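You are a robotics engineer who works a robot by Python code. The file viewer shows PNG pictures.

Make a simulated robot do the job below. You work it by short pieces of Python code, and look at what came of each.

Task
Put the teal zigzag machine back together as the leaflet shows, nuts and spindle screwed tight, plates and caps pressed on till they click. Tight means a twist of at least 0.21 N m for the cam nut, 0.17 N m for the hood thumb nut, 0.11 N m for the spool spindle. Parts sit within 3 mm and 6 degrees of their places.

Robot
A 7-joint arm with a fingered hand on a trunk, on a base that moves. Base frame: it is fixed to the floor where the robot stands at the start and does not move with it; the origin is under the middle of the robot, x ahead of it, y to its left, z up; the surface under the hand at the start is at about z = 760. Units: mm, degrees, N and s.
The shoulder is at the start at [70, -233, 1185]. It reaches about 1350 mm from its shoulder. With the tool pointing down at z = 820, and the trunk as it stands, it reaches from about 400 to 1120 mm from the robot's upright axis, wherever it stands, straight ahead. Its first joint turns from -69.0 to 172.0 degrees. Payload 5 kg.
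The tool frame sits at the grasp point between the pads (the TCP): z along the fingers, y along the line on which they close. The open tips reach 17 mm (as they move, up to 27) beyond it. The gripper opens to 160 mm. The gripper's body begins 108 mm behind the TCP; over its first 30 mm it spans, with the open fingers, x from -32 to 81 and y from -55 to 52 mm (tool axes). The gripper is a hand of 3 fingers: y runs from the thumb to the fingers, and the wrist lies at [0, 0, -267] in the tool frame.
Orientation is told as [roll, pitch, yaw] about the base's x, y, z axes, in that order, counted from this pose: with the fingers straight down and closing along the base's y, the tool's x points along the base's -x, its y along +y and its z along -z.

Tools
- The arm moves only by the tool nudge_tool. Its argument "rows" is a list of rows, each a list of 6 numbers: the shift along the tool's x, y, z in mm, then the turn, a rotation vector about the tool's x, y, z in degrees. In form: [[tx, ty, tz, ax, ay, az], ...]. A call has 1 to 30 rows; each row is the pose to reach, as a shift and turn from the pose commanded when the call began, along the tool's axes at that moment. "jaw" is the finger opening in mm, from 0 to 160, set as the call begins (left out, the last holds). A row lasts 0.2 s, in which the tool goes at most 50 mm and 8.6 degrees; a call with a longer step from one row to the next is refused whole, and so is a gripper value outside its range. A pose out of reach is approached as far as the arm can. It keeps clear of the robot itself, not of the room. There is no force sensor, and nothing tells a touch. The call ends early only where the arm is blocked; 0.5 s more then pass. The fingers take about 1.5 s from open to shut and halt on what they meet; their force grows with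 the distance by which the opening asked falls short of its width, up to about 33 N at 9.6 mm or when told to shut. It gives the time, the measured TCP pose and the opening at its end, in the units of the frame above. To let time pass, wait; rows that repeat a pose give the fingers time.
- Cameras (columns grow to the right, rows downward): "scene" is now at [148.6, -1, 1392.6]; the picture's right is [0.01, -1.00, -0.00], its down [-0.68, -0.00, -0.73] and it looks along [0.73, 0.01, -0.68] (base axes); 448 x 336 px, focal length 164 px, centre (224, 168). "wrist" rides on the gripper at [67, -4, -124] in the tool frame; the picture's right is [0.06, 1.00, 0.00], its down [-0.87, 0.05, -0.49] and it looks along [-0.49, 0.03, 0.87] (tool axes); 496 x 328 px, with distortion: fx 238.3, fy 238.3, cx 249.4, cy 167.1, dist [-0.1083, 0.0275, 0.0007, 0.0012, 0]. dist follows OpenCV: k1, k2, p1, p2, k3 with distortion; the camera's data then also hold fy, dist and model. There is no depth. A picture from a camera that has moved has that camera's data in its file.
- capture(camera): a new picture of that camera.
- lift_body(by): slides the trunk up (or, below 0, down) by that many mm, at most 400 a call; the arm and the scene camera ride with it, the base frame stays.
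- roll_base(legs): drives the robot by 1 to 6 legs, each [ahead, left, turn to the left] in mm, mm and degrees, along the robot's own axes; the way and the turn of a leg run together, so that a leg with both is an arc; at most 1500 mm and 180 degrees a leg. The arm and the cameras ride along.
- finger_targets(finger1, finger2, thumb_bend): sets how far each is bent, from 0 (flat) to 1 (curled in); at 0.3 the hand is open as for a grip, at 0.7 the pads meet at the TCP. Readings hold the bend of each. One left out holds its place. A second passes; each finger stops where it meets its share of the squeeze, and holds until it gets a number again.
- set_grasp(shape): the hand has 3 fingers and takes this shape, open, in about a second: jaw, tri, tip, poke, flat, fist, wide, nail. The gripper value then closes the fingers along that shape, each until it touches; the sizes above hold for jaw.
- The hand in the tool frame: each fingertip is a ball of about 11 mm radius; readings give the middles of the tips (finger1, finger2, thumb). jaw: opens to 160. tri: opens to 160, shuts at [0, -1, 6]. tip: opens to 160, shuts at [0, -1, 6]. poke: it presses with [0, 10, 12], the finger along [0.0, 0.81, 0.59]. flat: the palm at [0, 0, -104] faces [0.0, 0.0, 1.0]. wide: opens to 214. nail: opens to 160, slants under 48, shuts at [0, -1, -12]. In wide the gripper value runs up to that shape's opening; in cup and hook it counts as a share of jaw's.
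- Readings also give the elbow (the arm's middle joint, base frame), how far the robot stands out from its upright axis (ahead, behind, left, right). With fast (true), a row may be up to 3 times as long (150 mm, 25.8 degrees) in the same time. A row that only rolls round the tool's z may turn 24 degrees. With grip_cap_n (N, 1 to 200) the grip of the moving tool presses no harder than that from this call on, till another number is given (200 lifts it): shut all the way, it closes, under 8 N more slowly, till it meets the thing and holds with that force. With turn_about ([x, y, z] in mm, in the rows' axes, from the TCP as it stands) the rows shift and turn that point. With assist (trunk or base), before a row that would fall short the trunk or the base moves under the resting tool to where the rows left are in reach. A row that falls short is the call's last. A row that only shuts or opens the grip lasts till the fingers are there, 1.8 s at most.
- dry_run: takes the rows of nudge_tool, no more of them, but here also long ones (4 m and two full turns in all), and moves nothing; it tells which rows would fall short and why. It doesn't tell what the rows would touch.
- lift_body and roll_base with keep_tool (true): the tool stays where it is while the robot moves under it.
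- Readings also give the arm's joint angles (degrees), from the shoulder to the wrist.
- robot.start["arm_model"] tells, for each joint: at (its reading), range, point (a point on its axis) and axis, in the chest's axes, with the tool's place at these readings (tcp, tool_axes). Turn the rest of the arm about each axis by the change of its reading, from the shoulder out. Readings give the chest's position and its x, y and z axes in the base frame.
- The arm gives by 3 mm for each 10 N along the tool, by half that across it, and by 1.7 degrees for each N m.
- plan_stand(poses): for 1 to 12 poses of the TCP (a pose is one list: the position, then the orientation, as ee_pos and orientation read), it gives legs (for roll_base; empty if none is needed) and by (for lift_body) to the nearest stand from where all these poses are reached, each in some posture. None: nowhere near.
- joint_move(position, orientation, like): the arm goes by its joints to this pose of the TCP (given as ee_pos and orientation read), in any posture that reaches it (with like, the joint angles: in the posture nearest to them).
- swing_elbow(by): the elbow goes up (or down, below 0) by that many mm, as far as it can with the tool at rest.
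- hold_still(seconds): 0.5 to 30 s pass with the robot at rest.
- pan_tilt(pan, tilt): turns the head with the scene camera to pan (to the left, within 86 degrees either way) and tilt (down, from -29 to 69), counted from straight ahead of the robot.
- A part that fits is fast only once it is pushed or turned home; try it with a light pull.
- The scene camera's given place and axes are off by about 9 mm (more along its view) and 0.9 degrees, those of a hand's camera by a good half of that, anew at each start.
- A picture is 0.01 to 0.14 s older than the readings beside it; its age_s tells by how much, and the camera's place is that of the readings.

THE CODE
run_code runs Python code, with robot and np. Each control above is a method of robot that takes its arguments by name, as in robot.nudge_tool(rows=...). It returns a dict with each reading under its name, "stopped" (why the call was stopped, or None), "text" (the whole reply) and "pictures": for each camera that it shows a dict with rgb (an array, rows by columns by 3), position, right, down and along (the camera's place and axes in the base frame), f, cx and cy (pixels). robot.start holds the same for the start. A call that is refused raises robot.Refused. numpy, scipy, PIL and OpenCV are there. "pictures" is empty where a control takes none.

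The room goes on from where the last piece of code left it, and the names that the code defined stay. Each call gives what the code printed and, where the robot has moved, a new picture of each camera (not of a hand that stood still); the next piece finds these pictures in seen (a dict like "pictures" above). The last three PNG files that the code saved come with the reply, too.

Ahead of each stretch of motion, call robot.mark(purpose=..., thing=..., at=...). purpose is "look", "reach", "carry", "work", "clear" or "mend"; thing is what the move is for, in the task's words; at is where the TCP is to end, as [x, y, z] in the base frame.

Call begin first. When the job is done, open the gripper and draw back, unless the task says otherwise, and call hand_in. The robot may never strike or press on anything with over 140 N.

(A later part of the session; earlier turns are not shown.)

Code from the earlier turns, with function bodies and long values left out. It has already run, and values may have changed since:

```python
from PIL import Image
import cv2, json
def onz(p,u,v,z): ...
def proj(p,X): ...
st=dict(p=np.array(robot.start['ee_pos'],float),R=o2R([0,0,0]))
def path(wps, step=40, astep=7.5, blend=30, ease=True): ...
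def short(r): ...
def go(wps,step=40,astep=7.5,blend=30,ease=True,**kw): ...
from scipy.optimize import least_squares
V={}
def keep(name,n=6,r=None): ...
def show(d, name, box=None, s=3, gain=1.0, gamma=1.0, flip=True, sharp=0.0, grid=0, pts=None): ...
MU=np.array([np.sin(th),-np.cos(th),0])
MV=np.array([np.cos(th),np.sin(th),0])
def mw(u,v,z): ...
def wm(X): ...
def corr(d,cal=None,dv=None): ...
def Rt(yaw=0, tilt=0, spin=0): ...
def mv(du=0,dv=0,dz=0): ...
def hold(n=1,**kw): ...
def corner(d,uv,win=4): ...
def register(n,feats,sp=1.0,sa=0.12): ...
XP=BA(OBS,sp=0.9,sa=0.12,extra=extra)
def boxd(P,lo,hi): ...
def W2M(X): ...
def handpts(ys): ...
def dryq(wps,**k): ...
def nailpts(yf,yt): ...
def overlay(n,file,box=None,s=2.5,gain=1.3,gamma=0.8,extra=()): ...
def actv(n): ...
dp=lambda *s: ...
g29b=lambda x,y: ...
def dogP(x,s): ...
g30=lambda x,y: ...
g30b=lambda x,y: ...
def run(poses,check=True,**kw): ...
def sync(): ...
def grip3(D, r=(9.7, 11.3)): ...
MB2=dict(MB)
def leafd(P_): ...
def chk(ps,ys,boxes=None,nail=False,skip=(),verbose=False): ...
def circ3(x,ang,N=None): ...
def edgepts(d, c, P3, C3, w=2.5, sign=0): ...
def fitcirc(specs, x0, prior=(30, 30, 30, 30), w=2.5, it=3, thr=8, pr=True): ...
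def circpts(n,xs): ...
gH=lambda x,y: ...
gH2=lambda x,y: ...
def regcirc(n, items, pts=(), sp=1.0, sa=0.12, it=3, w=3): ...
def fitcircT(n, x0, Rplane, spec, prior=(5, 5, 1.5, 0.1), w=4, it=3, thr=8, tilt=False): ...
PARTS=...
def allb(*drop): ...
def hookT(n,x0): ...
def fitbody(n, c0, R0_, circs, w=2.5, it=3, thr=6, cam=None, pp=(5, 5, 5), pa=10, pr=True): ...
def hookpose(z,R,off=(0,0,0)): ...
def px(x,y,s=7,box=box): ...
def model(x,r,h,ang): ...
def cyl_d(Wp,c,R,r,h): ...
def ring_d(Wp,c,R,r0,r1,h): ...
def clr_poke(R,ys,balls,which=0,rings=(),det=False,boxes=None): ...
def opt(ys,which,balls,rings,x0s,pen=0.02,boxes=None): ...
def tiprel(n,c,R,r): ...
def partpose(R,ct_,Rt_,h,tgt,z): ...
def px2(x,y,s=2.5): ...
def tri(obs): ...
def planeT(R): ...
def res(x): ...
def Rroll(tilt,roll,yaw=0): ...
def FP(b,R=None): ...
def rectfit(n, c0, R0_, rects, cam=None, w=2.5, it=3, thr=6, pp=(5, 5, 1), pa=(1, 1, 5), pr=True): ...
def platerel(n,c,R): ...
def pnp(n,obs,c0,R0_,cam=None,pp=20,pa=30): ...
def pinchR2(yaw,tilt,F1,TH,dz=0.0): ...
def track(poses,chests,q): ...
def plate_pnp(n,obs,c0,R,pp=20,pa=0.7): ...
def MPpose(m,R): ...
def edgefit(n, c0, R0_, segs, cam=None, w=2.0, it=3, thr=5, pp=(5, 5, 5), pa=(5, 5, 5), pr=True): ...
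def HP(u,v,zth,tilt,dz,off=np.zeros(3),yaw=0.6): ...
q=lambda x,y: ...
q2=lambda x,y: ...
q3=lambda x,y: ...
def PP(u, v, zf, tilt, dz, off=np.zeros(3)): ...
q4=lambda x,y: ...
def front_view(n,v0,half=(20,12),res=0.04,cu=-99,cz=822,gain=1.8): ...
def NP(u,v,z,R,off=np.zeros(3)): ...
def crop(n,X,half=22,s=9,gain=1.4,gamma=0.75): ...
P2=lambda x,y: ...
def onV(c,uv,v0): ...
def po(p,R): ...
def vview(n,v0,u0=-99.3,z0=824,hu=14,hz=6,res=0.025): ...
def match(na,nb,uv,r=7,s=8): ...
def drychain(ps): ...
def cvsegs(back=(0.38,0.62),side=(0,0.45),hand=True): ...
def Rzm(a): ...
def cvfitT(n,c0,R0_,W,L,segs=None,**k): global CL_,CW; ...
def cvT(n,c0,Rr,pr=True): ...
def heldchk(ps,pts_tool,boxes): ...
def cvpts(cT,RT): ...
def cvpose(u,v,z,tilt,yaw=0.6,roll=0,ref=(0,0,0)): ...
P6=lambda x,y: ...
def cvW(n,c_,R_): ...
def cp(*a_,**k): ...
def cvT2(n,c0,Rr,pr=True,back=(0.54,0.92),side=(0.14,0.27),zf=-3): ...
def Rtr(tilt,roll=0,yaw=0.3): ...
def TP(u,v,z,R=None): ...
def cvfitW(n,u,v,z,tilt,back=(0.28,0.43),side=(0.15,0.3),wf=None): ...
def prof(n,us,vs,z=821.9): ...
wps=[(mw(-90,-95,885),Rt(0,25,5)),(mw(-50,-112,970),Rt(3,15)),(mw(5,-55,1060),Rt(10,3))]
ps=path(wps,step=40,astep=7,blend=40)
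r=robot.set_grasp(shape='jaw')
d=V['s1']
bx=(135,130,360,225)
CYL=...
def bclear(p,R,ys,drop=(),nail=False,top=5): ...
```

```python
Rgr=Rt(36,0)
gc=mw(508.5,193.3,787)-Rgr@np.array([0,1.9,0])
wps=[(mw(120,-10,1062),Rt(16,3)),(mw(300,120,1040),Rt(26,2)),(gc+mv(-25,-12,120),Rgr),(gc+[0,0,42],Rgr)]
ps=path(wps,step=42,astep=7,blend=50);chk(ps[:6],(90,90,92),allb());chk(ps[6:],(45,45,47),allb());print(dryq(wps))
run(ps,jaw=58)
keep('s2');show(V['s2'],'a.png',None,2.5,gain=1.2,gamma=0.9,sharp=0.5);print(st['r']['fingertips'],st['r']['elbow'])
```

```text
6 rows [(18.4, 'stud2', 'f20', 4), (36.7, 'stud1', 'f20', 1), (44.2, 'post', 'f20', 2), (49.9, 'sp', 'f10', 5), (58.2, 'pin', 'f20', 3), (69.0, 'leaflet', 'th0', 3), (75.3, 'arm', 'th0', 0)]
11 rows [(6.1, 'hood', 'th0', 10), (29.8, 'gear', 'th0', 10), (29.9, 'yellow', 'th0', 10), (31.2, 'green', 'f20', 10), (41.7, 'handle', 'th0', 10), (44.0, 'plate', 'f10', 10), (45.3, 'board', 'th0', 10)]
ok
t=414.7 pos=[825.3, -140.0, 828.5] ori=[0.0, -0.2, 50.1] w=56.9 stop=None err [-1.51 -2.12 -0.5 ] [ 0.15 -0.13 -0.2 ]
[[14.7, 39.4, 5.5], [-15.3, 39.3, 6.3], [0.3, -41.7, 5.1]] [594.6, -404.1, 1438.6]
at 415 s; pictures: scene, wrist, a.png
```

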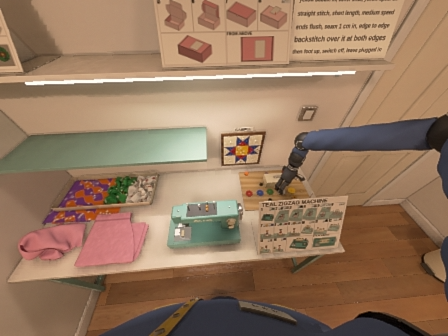

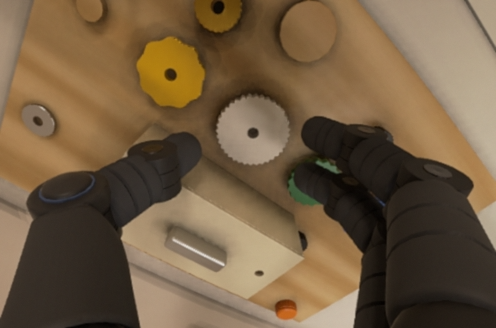

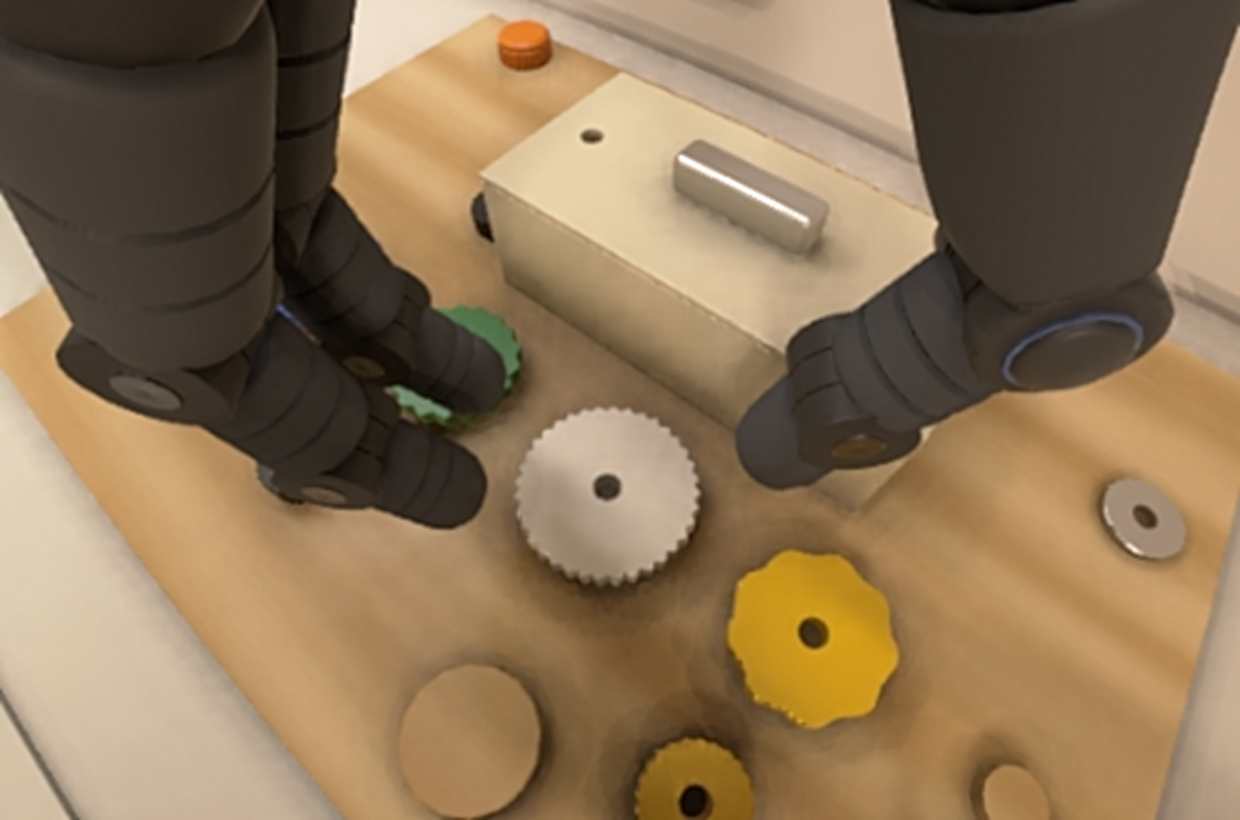

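```python
d=V['s2'];d['dv']=np.zeros(6);c=corr(d)
show(d,'a.png',(205,85,305,175),12,gain=1.1,sharp=0.5)
```

```text
at 415 s; pictures: a.png
```

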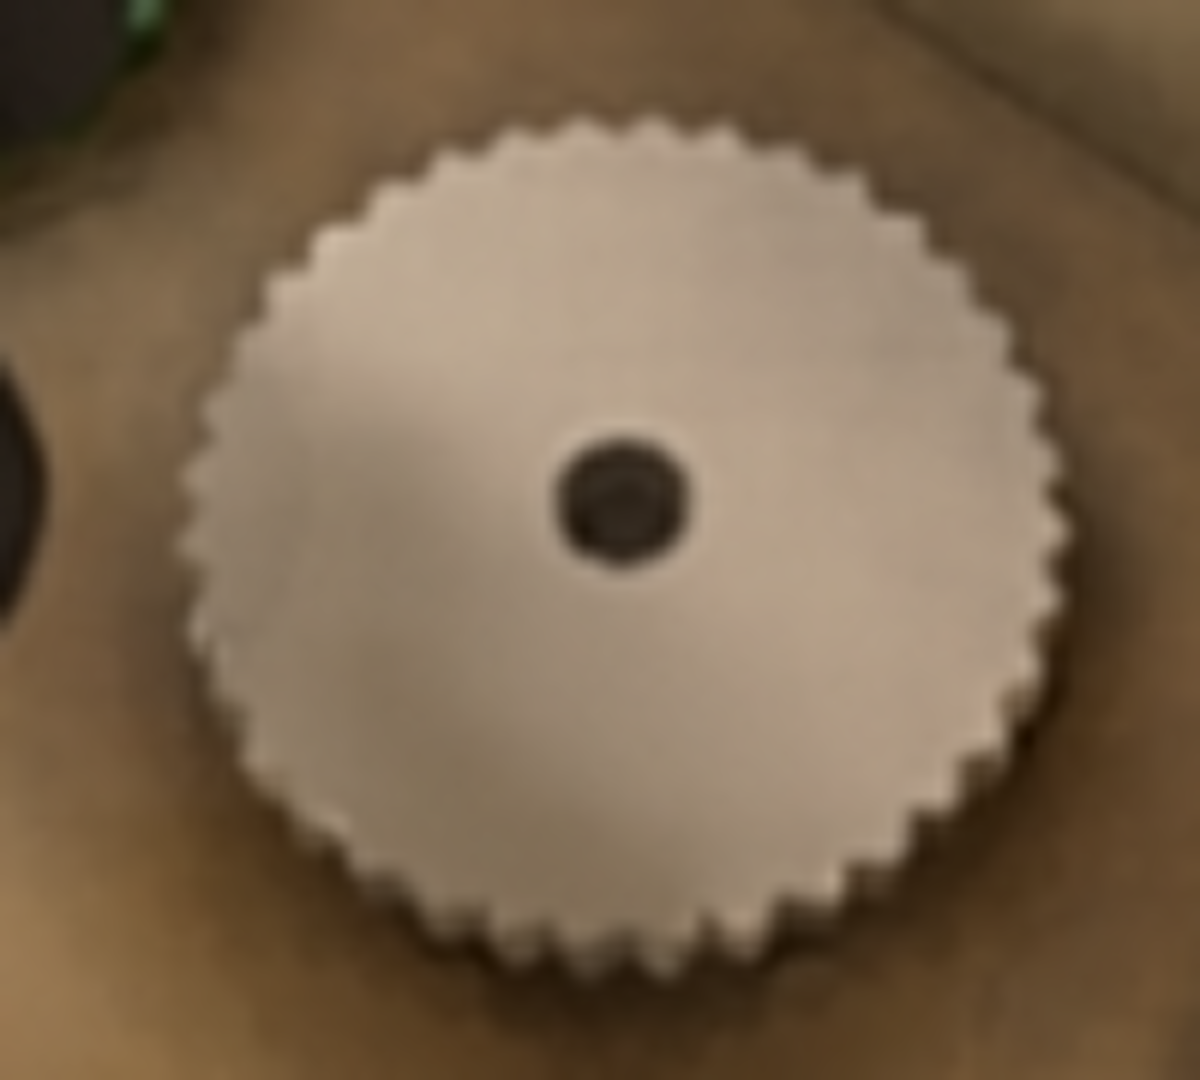

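```python
g0=wm(onz(c,*px(622,503,12,(205,85,305,175)),782.8));print(g0)
xh=fitcirc({'s2':(0,360,1)},[g0[0],g0[1],782.8,4.2],prior=(5,5,0.01,2))
xr=fitcirc({'s2':(0,360,-1)},[g0[0],g0[1],782.8,27.2],prior=(5,5,0.01,2))
xy=wm(onz(c,*P2(813,632),781.3));xyh=fitcirc({'s2':(0,360,1)},[xy[0],xy[1],781.3,4.2],prior=(5,5,0.01,2))
for xy,z in (((505,280),768),((858,513),768),((482,175),821.5),((621,73),821.5),((591,135),821.5),((1144,516),770),((693,801),779)): print(wm(onz(c,*P2(*xy),z)).round(1))
p,R=actv('s2');print('tcp',wm(p),'cmd',wm(st['p']),'meas',wm(d['meas'][0]))
print('gear in tool',R.T@(mw(*xh[:3])-p))
```

```text
[507.43 193.24 782.8 ]
circle [507.37 193.31 782.8    4.14] D=8.3 n [72] rms px 0.08
circle [507.42 193.14 782.8   27.03] D=54.1 n [71] rms px 0.73
circle [577.98 196.   781.3    4.17] D=8.3 n [72] rms px 0.09
[416.  239.9 768. ]
[572.8 241.4 768. ]
[418.  239.  821.5]
[416.4 313.1 821.5]
[432.4 276.8 821.5]
[653. 301. 770.]
[576.2 143.2 779. ]
tcp [511.23 193.52 827.49] cmd [510.04 194.42 829.  ] meas [511.71 192.43 828.5 ]
gear in tool [-1.95  3.3  44.69]
at 415 s; pictures: none, as the robot has not moved
```

```python
tg=st['p']+st['R']@np.array([-1.95,1.4,0])+[0,0,-40.8]
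print(bclear(tg+mv(1.3,-1,0),Rgr,(39.4,39.4,41.7),drop=('gear',)))
go([(tg+[0,0,20],Rgr),(tg,Rgr)],step=16)
keep('s3');show(V['s3'],'a.png',(150,70,350,230),6,gain=1.3,gamma=0.9,sharp=0.5)
def disc(n,r,c0,rh=4.15,rim=(0,360),sg=-1,hole=1,Rb=None,pa=10,pr=True,pp=(5,5,5)):
    Rb=planeT(actv(n)[1]) if Rb is None else Rb
    rims=[rim] if np.isscalar(rim[0]) else rim
    return fitbody(n,np.array(c0,float),Rb,[(rh,0,0,360,hole)]+[(r,0,a0,a1,sg) for a0,a1 in rims],pa=pa,pr=pr,pp=pp)
cg,Rg_,pts=disc('s3',27.05,(0,1.9,4.2),rim=[(30,140),(220,330)],pa=0.3)
```

```text
[(1.5, 'green', 'f20'), (1.6, 'hood', 'th1'), (6.9, 'yellow', 'th0'), (27.1, 'ped', 'f10'), (32.9, 'nut1', 'f21')]
t=415.9 pos=[827.4, -135.1, 789.0] ori=[0.0, -0.2, 50.1] w=56.9 stop=None err [0.42 0.39 0.8 ] [ 0.15 -0.13 -0.2 ]
s3 d [-0.05 -0.6  -2.36 -0.01 -0.11] n [36, 28, 14] res [-0.07, -0.01, -0.01] c [0.61 1.95 6.56] axis [-0.  0. -1.]
at 416 s; pictures: scene, wrist, a.png
```

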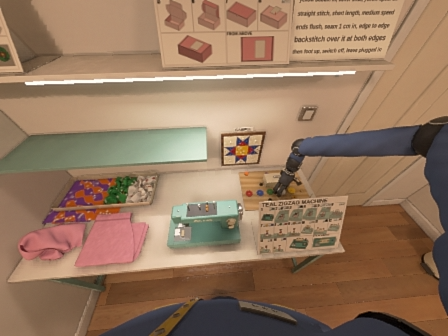

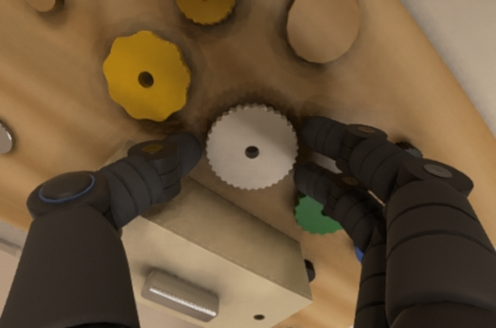

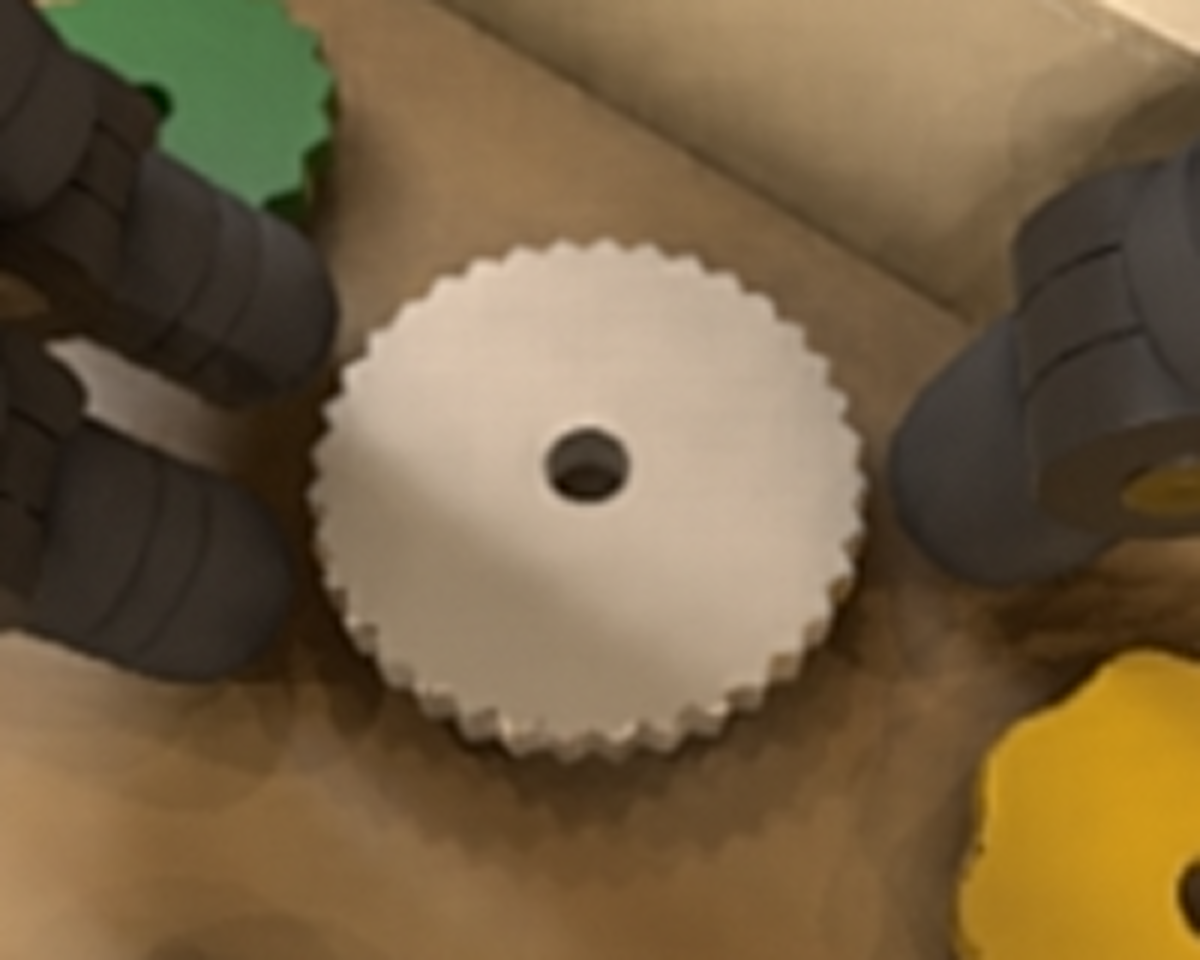

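```python
p1=st['p']+[0,0,-2.6]
run([(p1,Rgr)])
hold(1,jaw=30,grip_cap_n=12);print(st['r']['fingertips'])
robot.mark(purpose='carry',thing='white gear',at=list(mw(1.8,3.2,975)))
run([(p1+mv(0,-0.5,4),Rgr),(p1+mv(-1,-2,14),Rgr),(p1+mv(-3,-6,32),Rgr)])
keep('s4');print(st['r']['fingertips'])
cg,Rg_,pts=disc('s4',27.05,(0,1.9,4.2),rim=[(30,140),(220,330)])
show(V['s4'],'a.png',(150,70,350,230),6,gain=1.3,gamma=0.9,sharp=0.5,pts=pts)
```

```text
t=416.4 pos=[826.9, -134.5, 786.3] ori=[0.0, -0.2, 50.0] w=57.7 stop=None err [-0.08  0.99  0.7 ] [ 0.15 -0.13 -0.3 ]
t=417.5 pos=[827.1, -134.4, 785.9] ori=[0.1, -0.3, 50.1] w=47.8 stop=None err [0.12 1.09 0.3 ] [ 0.29 -0.12 -0.2 ]
[[15.3, 35.3, 5.8], [-15.1, 33.9, 5.8], [-0.1, -33.6, 5.2]]
t=418.7 pos=[820.5, -134.1, 817.1] ori=[0.0, -0.3, 50.1] w=47.5 stop=None err [ 0.07 -0.04 -0.5 ] [ 0.23 -0.19 -0.2 ]
[[15.3, 35.3, 5.8], [-15.6, 33.4, 5.7], [-0.1, -33.6, 5.2]]
s4 d [-0.71 -0.96 -0.04  1.22 -0.96] n [36, 28, 9] res [-0.18, -0.06, 0.2] c [0.96 2.61 4.24] axis [ 0.02  0.01 -1.  ]
at 419 s; pictures: scene, wrist, a.png
```

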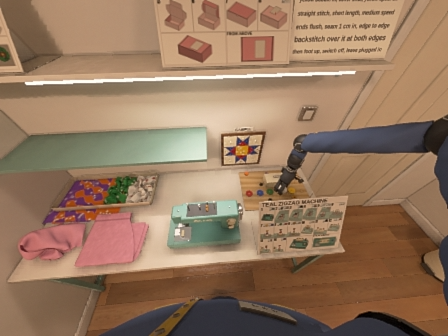

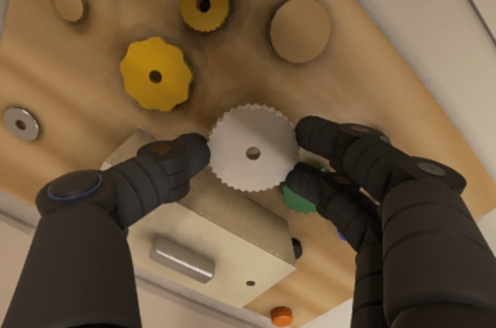

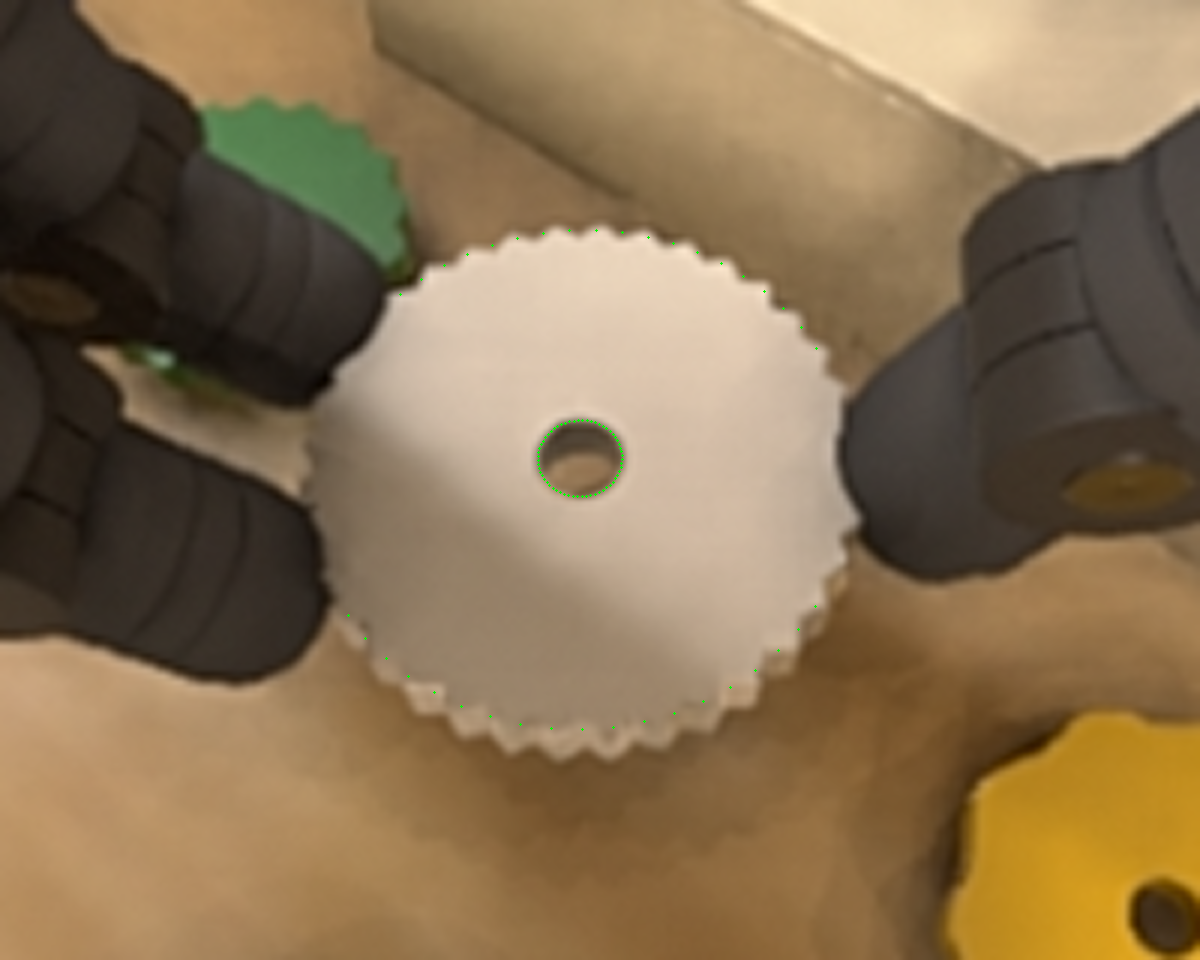

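```python
Rpo=Rt(90,0)
def over(cT_,u,v,ztop,R=None):
    R=Rpo if R is None else R;return (mw(u,v,ztop)-R@np.array(cT_),R)
def ring(c,r,h): return np.array([[c[0]+r*np.cos(t),c[1]+r*np.sin(t),c[2]+z] for t in np.linspace(0,2*np.pi,25) for z in (0,h)])
hv=over(cg,2,3.2,1030)
wps=[(mw(480,175,900),Rt(42,0)),(mw(300,110,1040),Rt(62,0)),(mw(110,25,1068),Rt(82,0)),(hv[0]+mv(8,0,32),Rpo),hv]
ps=path(wps,step=42,astep=7,blend=45);chk(ps,(35,35,34),allb('gear'));heldchk(ps,ring(cg,28,8),allb('gear'));print(dryq(wps+[over(cg,2,3.2,968)]))
```

```text
17 rows [(24.1, 'hood', 'th0', 0), (26.7, 'post', 'f10', 16), (30.6, 'stud2', 'f20', 13), (32.1, 'stud1', 'f20', 16), (37.7, 'pin', 'th0', 16), (41.3, 'green', 'f20', 0), (46.1, 'yellow', 'th0', 0)]
held [(20.0, 'stud1', 16), (26.9, 'post', 16), (29.6, 'hood', 0), (30.9, 'pin', 16), (31.5, 'stud2', 14), (46.6, 'green', 0)]
ok
at 419 s; pictures: scene, wrist
```

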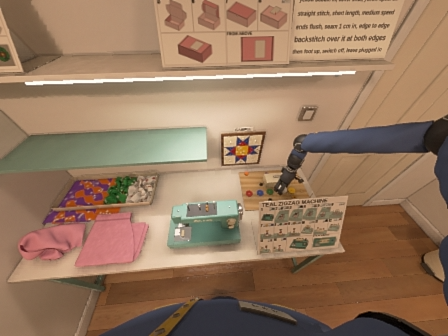

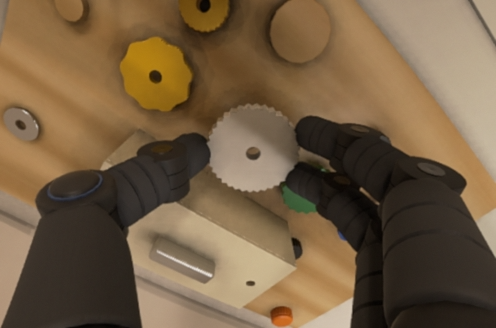

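```python
hv=over(cg,2,3.2,1019)
wps=[(mw(480,175,900),Rt(42,0)),(mw(300,110,1040),Rt(62,0)),(mw(110,25,1066),Rt(82,0)),(hv[0]+mv(6,0,38),Rpo),hv]
ps=path(wps,step=42,astep=7,blend=45);chk(ps,(35,35,34),allb('gear'));heldchk(ps,ring(cg,28,8),allb('gear'))
run(ps)
keep('s5');print(st['r']['fingertips'],st['r']['joint angles'])
cg,Rg_,pts=disc('s5',27.05,cg,rim=[(30,140),(220,330)])
V['s5']['dv']=np.zeros(6);overlay('s5','a.png',gain=1.1)
```

```text
18 rows [(19.9, 'post', 'f10', 17), (23.6, 'hood', 'th0', 0), (26.9, 'stud2', 'f20', 13), (30.1, 'pin', 'th0', 17), (31.8, 'stud1', 'f20', 17), (40.3, 'green', 'f20', 0), (43.2, 'worm', 'f10', 17)]
held [(20.0, 'stud1', 17), (20.1, 'post', 17), (20.4, 'pin', 17), (28.7, 'stud2', 15), (29.3, 'hood', 0), (43.0, 'worm', 17)]
t=422.8 pos=[517.8, 310.1, 1025.1] ori=[0.1, 0.1, 104.0] w=47.5 stop=None err [-0.53  1.35  1.86] [-0.12  0.07 -0.3 ]
[[15.3, 35.3, 5.8], [-15.6, 33.4, 5.7], [-0.1, -33.6, 5.2]] [97.2, 7.0, -110.2, 116.4, -69.9, -2.0, 13.6]
s5 d [ 0.22 -1.37  3.06 -1.45 -0.92] n [36, 28, 22] res [0.0, -0.02, -0.01] c [2.33 2.4  1.18] axis [-0.02  0.02 -1.  ]
at 423 s; pictures: scene, wrist, a.png
```

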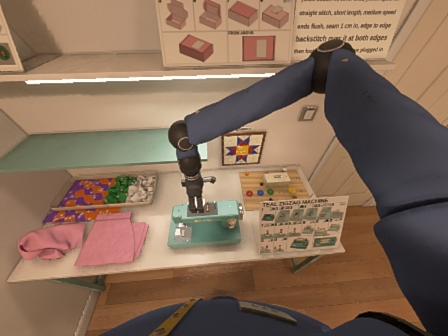

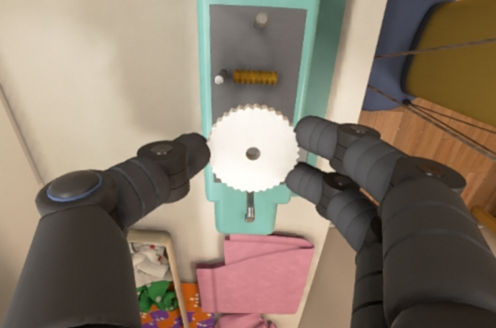

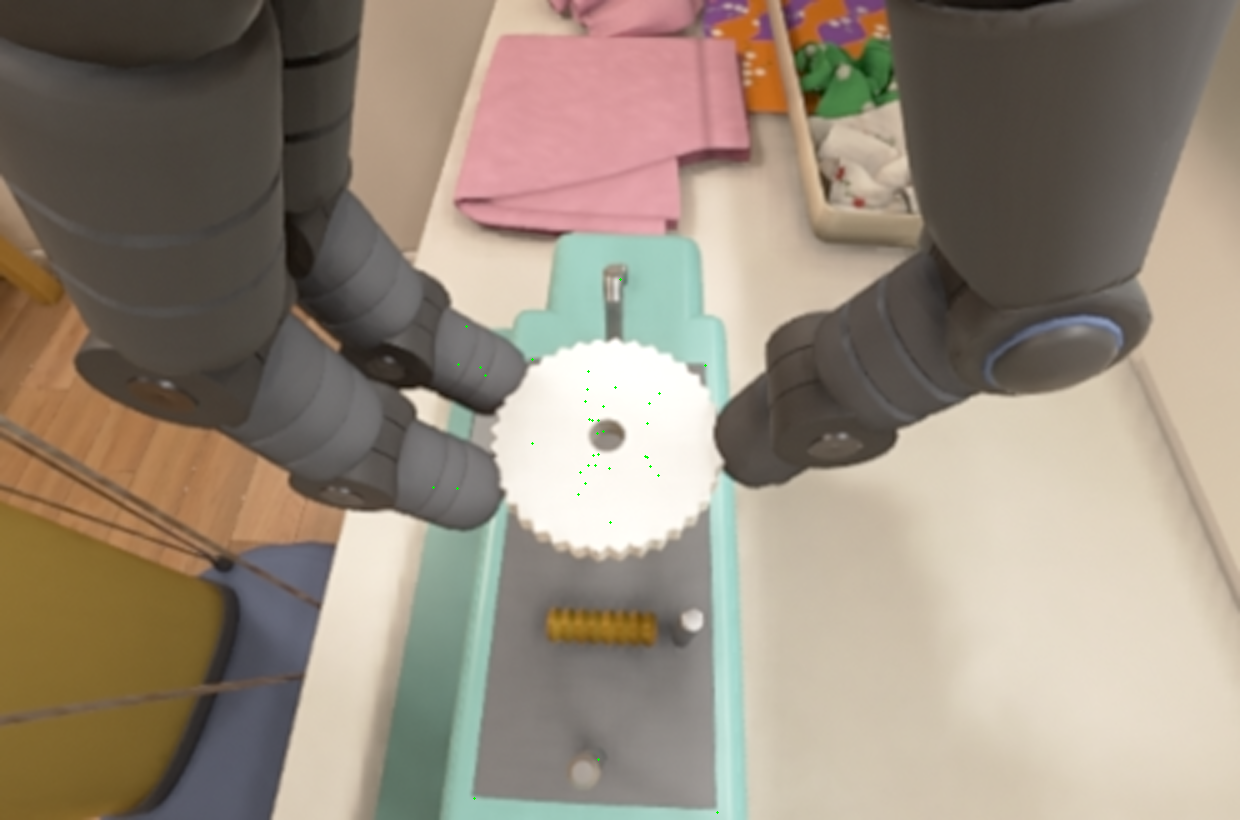

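```python
def tiles(n,uvs,r=10,s=16,gain=1.0):
    ims=[]
    for uv in uvs:
        u0,v0=int(round(uv[0])),int(round(uv[1]));a_=np.pad(V[n]['f32'],((r,r),(r,r),(0,0)),mode='edge')[v0:v0+2*r+1,u0:u0+2*r+1]
        im=np.ascontiguousarray(np.clip(cv2.resize(a_,None,fx=s,fy=s,interpolation=cv2.INTER_CUBIC)*gain,0,255).astype(np.uint8))
        x=int((uv[0]-u0+r+0.5)*s);y=int((uv[1]-v0+r+0.5)*s);cv2.drawMarker(im,(x,y),(255,0,0),cv2.MARKER_CROSS,9,1);cv2.putText(im,'%.1f,%.1f'%tuple(uv),(2,14),0,0.5,(255,255,0),1);ims.append(im)
    return ims
def grid(ims,nc,f):
    while len(ims)%nc: ims=ims+[ims[0]*0]
    Image.fromarray(np.vstack([np.hstack(ims[i:i+nc]) for i in range(0,len(ims),nc)])).save(f)
bx=(135,130,360,225);Q1=lambda x,y:px(x,y,6.4,bx)
OB={'s1':dict(t1=Q1(346,93),b1=Q1(422,366),tp=Q1(739,251),bp=Q1(734.5,426),t2=Q1(1310,258),b2=Q1(1178,510),tn=Q1(1012,219),FL=Q1(288,530),BL=Q1(422,200),FR=P2(825,541)),
    's5':dict(t1=P2(616,270),t2=P2(586,771),tn=P2(693,621),FR=P2(474,797),BR=P2(716,807),BL=P2(706,364))}
grid(tiles('s1',list(OB['s1'].values()),r=8)+tiles('s5',list(OB['s5'].values()),r=8),5,'a.png')
```

```text
at 423 s; pictures: a.png
```

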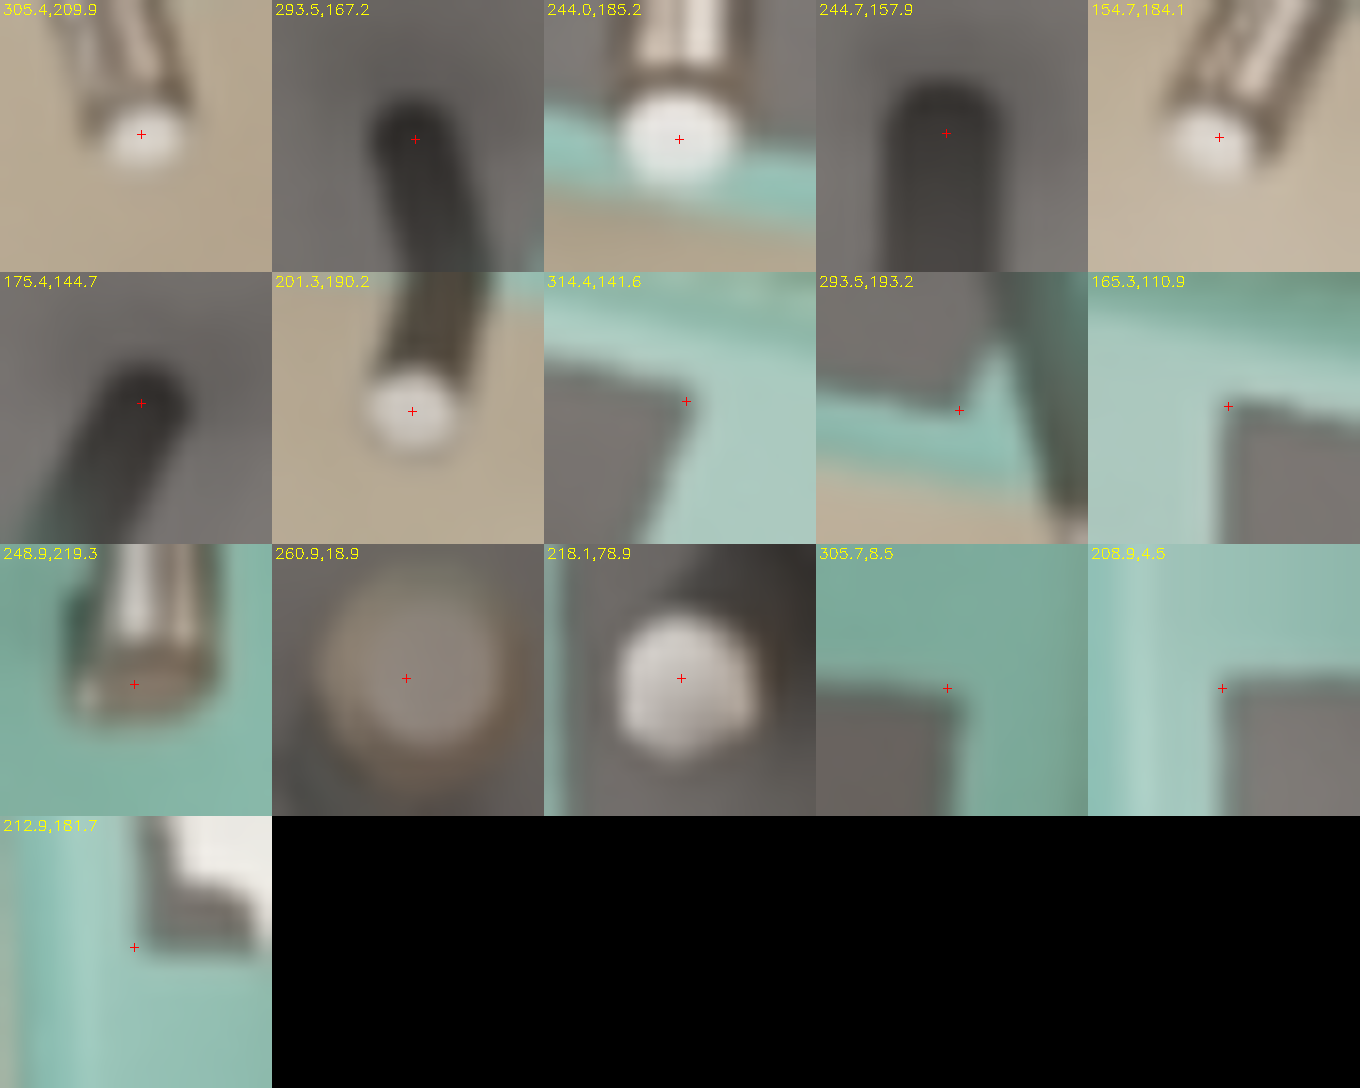

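```python
adj={'s1':dict(t1=(.25,.25),b1=(-.2,0),tp=(0,0),bp=(-.1,-.3),t2=(-.4,.4),b2=(.3,.1),tn=(0,0),FL=(1,-.8),BL=(0,.4),FR=(-.1,-.6)),'s5':dict(t1=(.75,-.25),t2=(1.5,-.4),tn=(.3,.5),FR=(1.2,.5),BR=(.1,-.4),BL=(.5,.7))}
OB2={n:{k:np.array(OB[n][k])+adj[n][k] for k in OB[n]} for n in OB}
def deckX(m):
    uc,vc,hu,hv,ya,zd,u1,v1,up,vp,u2,v2,un,vn,zs,zp,zn=m;c_,s_=np.cos(np.radians(ya)),np.sin(np.radians(ya))
    D={k:mw(uc+a_*hu*c_-b_*hv*s_,vc+a_*hu*s_+b_*hv*c_,zd) for k,(a_,b_) in dict(FL=(-1,-1),FR=(1,-1),BL=(-1,1),BR=(1,1)).items()}
    D.update(t1=mw(u1,v1,zs),b1=mw(u1,v1,zd),t2=mw(u2,v2,zs),b2=mw(u2,v2,zd),tp=mw(up,vp,zp),bp=mw(up,vp,zd),tn=mw(un,vn,zn));return D
m0=np.array([11,3,73,33.5,0.5,955.5,-50,2,1.8,3.2,72,3.7,35,25,1022,1001,992.])
def deckBA(OBS,sp=1.2,sa=0.15):
    ns=list(OBS)
    def f(x):
        D=deckX(x[:17]);r=[]
        for i,n in enumerate(ns):
            dv=x[17+6*i:23+6*i];ks=list(OBS[n]);r+=[((proj(corr(V[n],None,dv),np.array([D[k] for k in ks]))-np.array([OBS[n][k] for k in ks]))/0.25).ravel(),dv[:3]/sp,dv[3:]/sa]
        r.append((x[:17]-m0)/np.array([10,10,10,10,3,1.5]+[10]*11));return np.concatenate(r)
    s=least_squares(f,np.r_[m0,np.zeros(6*len(ns))],loss='soft_l1');D=deckX(s.x[:17]);print(s.x[:17].round(2))
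    for i,n in enumerate(ns):
        V[n]['dv']=s.x[17+6*i:23+6*i];print(n,V[n]['dv'],{k:(proj(corr(V[n]),D[k])[0]-OBS[n][k]).round(1).tolist() for k in OBS[n]})
    return D,s.x[:17]
DK,mdk=deckBA(OB2)
def holeT(n,z,c0,rh=4.15):
    c_,R_,_=fitbody(n,np.array([c0[0],c0[1],z],float),planeT(actv(n)[1]),[(rh,0,0,360,1)],pp=(3,3,0.01),pa=0.01,pr=False);return c_
for n in ('s4','s5'): print(holeT(n,4.2,cg))
cg=holeT('s5',4.2,cg);p,R=actv('s5');print('hole',wm(p+R@cg),'post',wm(DK['tp']),'tilt',R[:,2])
```

```text
[  11.09    2.54   72.77   34.04    0.51  955.96  -49.85    2.23    2.14    2.12   71.91    2.89   37.82   26.79 1020.55 1002.02  988.9 ]
s1 [-0.48  0.33 -1.14  0.2   0.03 -0.01] {'t1': [-0.1, 0.0], 'b1': [-0.1, 0.0], 'tp': [-0.0, -0.0], 'bp': [0.0, 0.0], 't2': [0.1, -0.3], 'b2': [0.0, -0.0], 'tn': [0.1, 0.1], 'FL': [0.1, 0.0], 'BL': [0.2, 0.1], 'FR': [-0.2, 0.1]}
s5 [ 0.47 -0.28  0.68 -0.05  0.05  0.02] {'t1': [0.1, 0.4], 't2': [-0.1, -0.0], 'tn': [0.0, -0.1], 'FR': [0.0, 0.2], 'BR': [-0.0, -0.0], 'BL': [0.1, -0.7]}
[1.02 2.57 4.2 ]
[0.86 2.53 4.2 ]
hole [   1.65    3.23 1020.58] post [   2.14    2.12 1002.02] tilt [-0. -0. -1.]
at 423 s; pictures: none, as the robot has not moved
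```

```python
def matchpt(na,nb,uva,uvb,r=6,s=4):
    A=cv2.cvtColor(V[na]['f32'],cv2.COLOR_RGB2GRAY);B=cv2.cvtColor(V[nb]['f32'],cv2.COLOR_RGB2GRAY)
    T=cv2.getRectSubPix(A,(2*r+1,2*r+1),tuple(map(float,uva)));W=cv2.getRectSubPix(B,(2*(r+s)+1,2*(r+s)+1),tuple(map(float,uvb)))
    T=cv2.resize(T,None,fx=8,fy=8,interpolation=cv2.INTER_CUBIC);W=cv2.resize(W,None,fx=8,fy=8,interpolation=cv2.INTER_CUBIC)
    m=cv2.matchTemplate(W,T,cv2.TM_CCOEFF_NORMED);j,i=np.unravel_index(m.argmax(),m.shape);return np.array(uvb)+[i/8-s,j/8-s],float(m.max())
def warpmatch(na,nb,X,r=6,s=4):
    # patch round X (horizontal plane) of view na, warped into nb, then matched
    ca,cb=corr(V[na]),corr(V[nb]);uvb=proj(cb,X)[0]
    Pp=np.array([X,X+2*MU,X+2*MV]);Aa=proj(ca,Pp);Bb=proj(cb,Pp);M=(Aa[1:]-Aa[0]).T@np.linalg.inv((Bb[1:]-Bb[0]).T)
    g=np.arange(-r,r+0.01,0.125);Gx,Gy=np.meshgrid(g,g);Q=Aa[0]+np.stack([Gx,Gy],-1)@M.T
    T=cv2.remap(V[na]['f32'],Q[...,0].astype(np.float32),Q[...,1].astype(np.float32),cv2.INTER_CUBIC,borderMode=cv2.BORDER_REPLICATE)
    g=np.arange(-r-s,r+s+0.01,0.125);Gx,Gy=np.meshgrid(g,g)
    W=cv2.remap(V[nb]['f32'],(uvb[0]+Gx).astype(np.float32),(uvb[1]+Gy).astype(np.float32),cv2.INTER_CUBIC,borderMode=cv2.BORDER_REPLICATE)
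    m=cv2.matchTemplate(W,T,cv2.TM_CCOEFF_NORMED);j,i=np.unravel_index(m.argmax(),m.shape);return uvb+[i/8-s,j/8-s],float(m.max())
DK['wormF']=onz(corr(V['s5']),*P2(548,625),962);DK['wormB']=onz(corr(V['s5']),*P2(657,630),962)
def regdeck(n,ref='s5',keys=('t1','t2','tn','FR','BR','wormF','wormB'),thr=0.8,sp=1.5,sa=0.15):
    V[n]['dv']=np.zeros(6)
    for it in range(2):
        F=[];sc={}
        for k in keys:
            uv0=proj(corr(V[n]),DK[k])[0]
            if not(3<uv0[0]<492 and 3<uv0[1]<324): continue
            uv,m=warpmatch(ref,n,DK[k],r=8 if k=='t2' else 6,s=5 if it==0 else 2);sc[k]=round(m,2)
            if m>thr: F.append((DK[k],uv))
        X_=np.array([f[0] for f in F]);U_=np.array([f[1] for f in F]);d=V[n]
        s=least_squares(lambda x:np.r_[((proj(corr(d,None,x),X_)-U_)/0.25).ravel(),x[:3]/sp,x[3:]/sa],np.zeros(6),loss='soft_l1');d['dv']=s.x
    print(n,'dv',s.x,sc,'res',(proj(corr(d),X_)-U_).ravel().round(1))
p1=st['p']+mv(0.5,-1.1,-9)
go([(p1,Rpo)],step=6)
keep('s6');regdeck('s6');cg=holeT('s6',4.2,cg);p,R=actv('s6');print('hole',wm(p+R@cg),'post',wm(DK['tp']),cg)
def postpts(n,z=1002,r=3.1,uv=None):
    q=wm(DK['tp']) if uv is None else uv
    return circpts(n,[(q[0],q[1],z,r)])
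show(V['s6'],'a.png',(238,138,268,168),30,gain=1.2,sharp=0.5,pts=postpts('s6'))
```

```text
t=423.8 pos=[517.2, 308.2, 1015.1] ori=[0.1, 0.1, 104.0] w=47.5 stop=None err [-0.19  0.2   0.86] [-0.12  0.07 -0.3 ]
s6 dv [ 0.01 -0.05  0.59  0.07  0.04  0.06] {'t1': 0.92, 't2': 0.97, 'tn': 0.99, 'FR': 1.0, 'wormF': 0.98, 'wormB': 0.94} res [-0.  -0.  -0.1 -0.1  0.1  0.1 -0.   0.  -0.   0.   0.   0. ]
hole [   1.46    2.35 1010.69] post [   2.14    2.12 1002.02] [0.83 2.52 4.2 ]
at 424 s; pictures: scene, wrist, a.png
```

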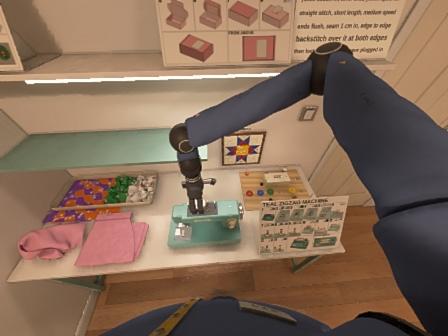

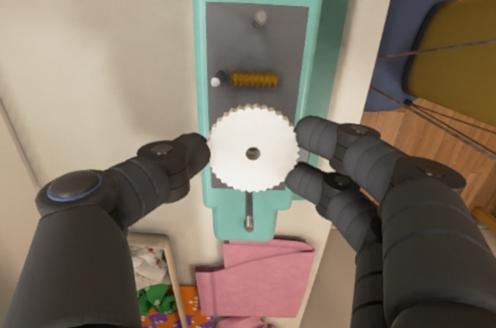

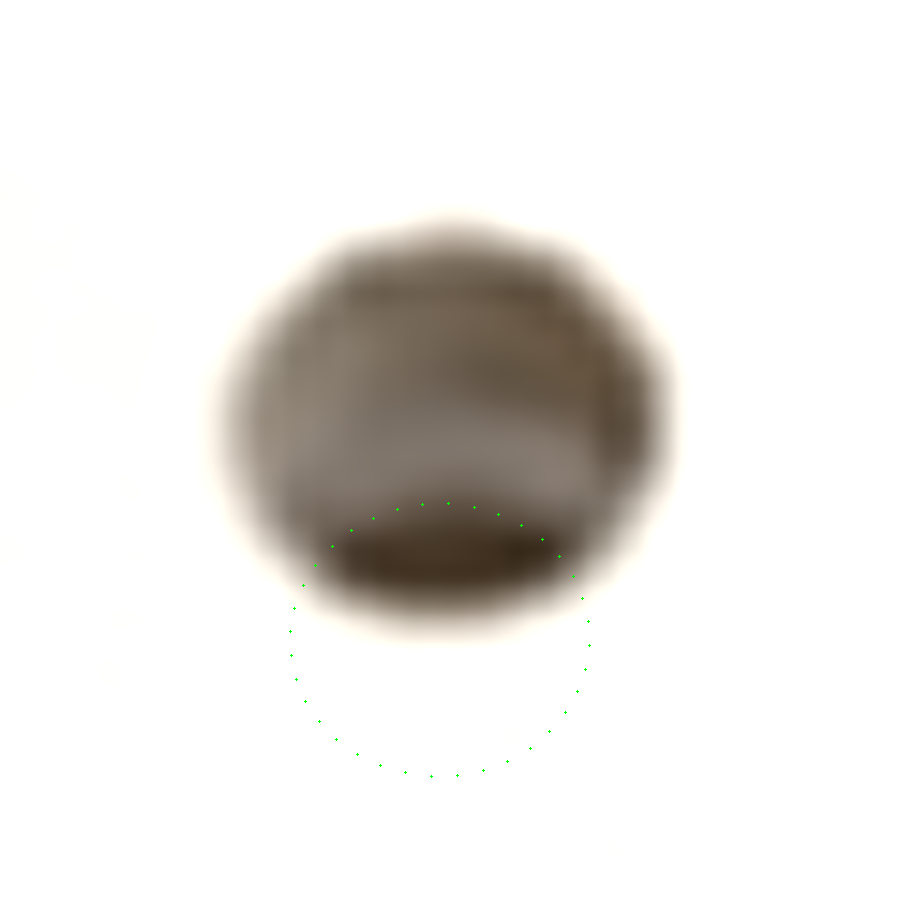

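```python
p1=st['p']+mv(0.7,-0.2,0)
run([(p1+[0,0,-z],Rpo) for z in (2,5,8)])
keep('s7');regdeck('s7');cg7=holeT('s7',4.2,cg);p,R=actv('s7');print('hole',wm(p+R@cg7),cg7,st['r']['fingertips'])
show(V['s7'],'a.png',(190,95,320,210),9,gain=1.0,sharp=0.5,pts=postpts('s7'))
```

```text
t=424.8 pos=[517.9, 307.6, 1006.9] ori=[0.1, 0.0, 104.0] w=47.2 stop=None err [0.53 0.33 0.66] [-0.02  0.1  -0.3 ]
s7 dv [-1.14 -0.55  0.17  0.27  0.17 -0.04] {'t1': 0.8, 't2': 0.86, 'tn': 0.99, 'FR': 0.99, 'wormF': 0.96, 'wormB': 0.96} res [-0.2 -0.1  0.  -0.4  0.   0.3 -0.2  0.1  0.3  0.   0.1  0.1]
hole [   2.47    2.61 1002.83] [0.49 2.51 4.2 ] [[15.3, 35.3, 5.8], [-15.6, 33.4, 5.7], [-0.1, -33.6, 5.2]]
at 425 s; pictures: scene, wrist, a.png
```

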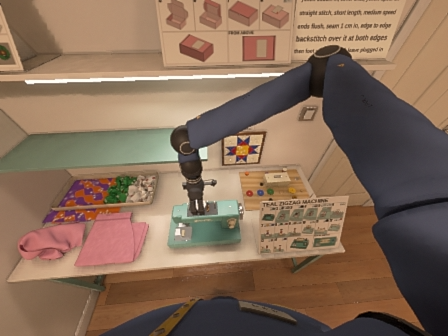

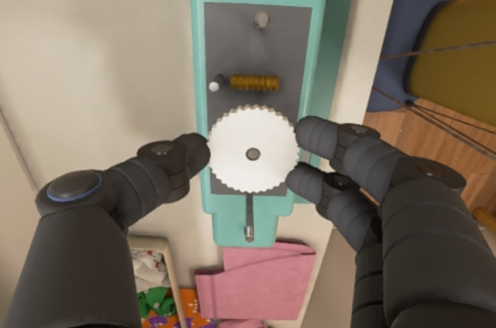

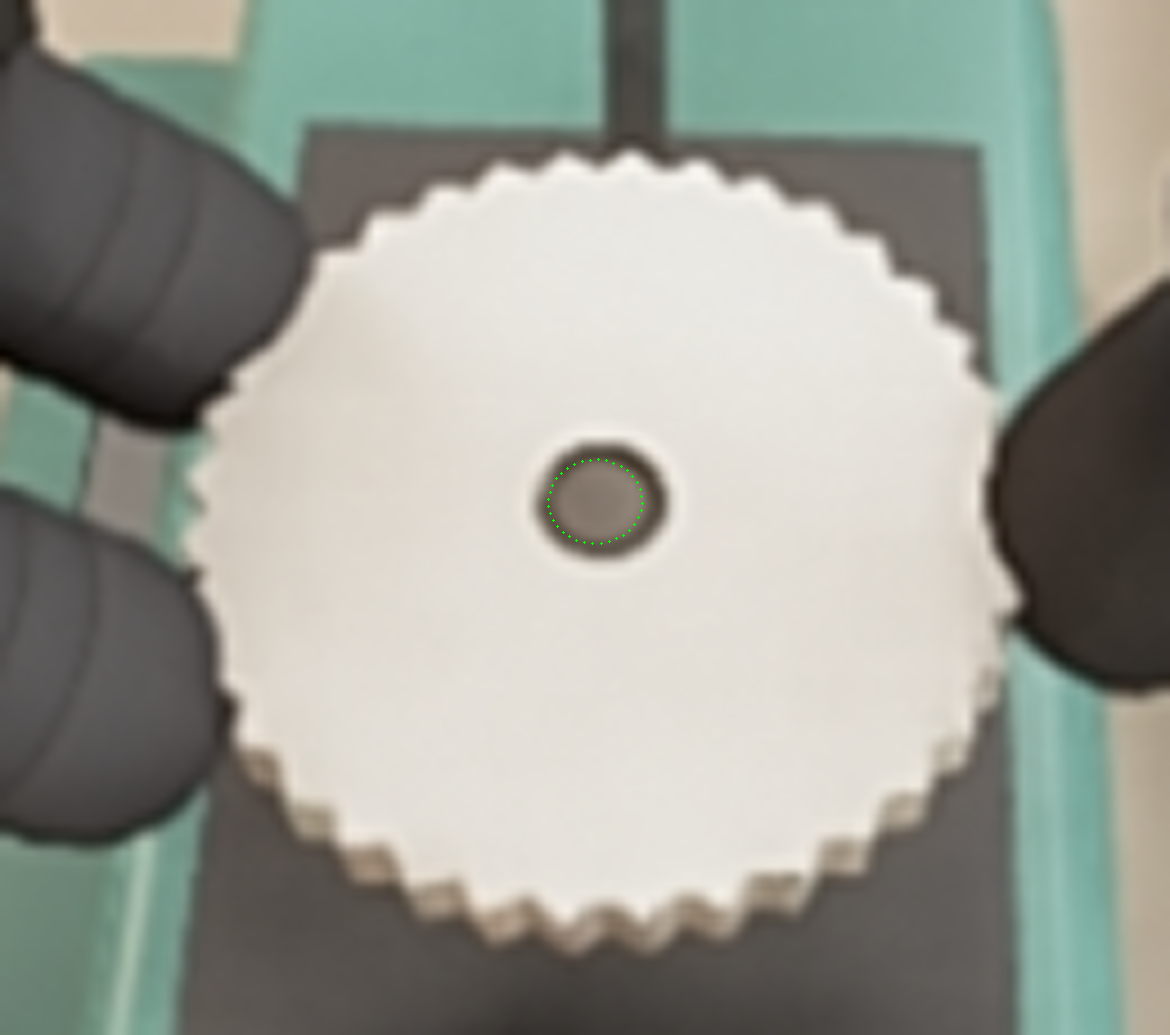

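```python
p2=p1+[0,0,-8]
end=p2+mv(-0.2,-0.2,-31.0)
chk([(end,Rpo)],(42,42,43),allb('gear'))
run([(p2+(end-p2)*f,Rpo) for f in (0.2,0.5,0.8,1.0)])
keep('s8')
robot.mark(purpose='clear',thing='white gear',at=list(end+[0,0,80]))
hold(1,jaw=63)
keep('s9')
show(V['s8'],'a.png',(160,60,350,230),6,gain=1.0,sharp=0.5)
show(V['s9'],'b.png',(160,60,350,230),6,gain=1.0,sharp=0.5)
```

```text
1 rows [(1.7, 'arm', 'th0', 0), (17.3, 'worm', 'f10', 0), (23.6, 'pin', 'th0', 0), (24.4, 'post', 'f20', 0), (38.4, 'stud1', 'f20', 0), (45.0, 'head', 'f20', 0), (53.2, 'stud2', 'f10', 0)]
t=425.9 pos=[518.1, 307.9, 977.6] ori=[0.1, 0.1, 104.0] w=48.0 stop=None err [0.97 0.49 2.36] [-0.12  0.07 -0.3 ]
t=427.1 pos=[518.3, 307.8, 977.7] ori=[0.1, 0.1, 104.0] w=62.8 stop=None err [1.17 0.39 2.46] [-0.12  0.07 -0.3 ]
at 427 s; pictures: scene, wrist, a.png, b.png
```

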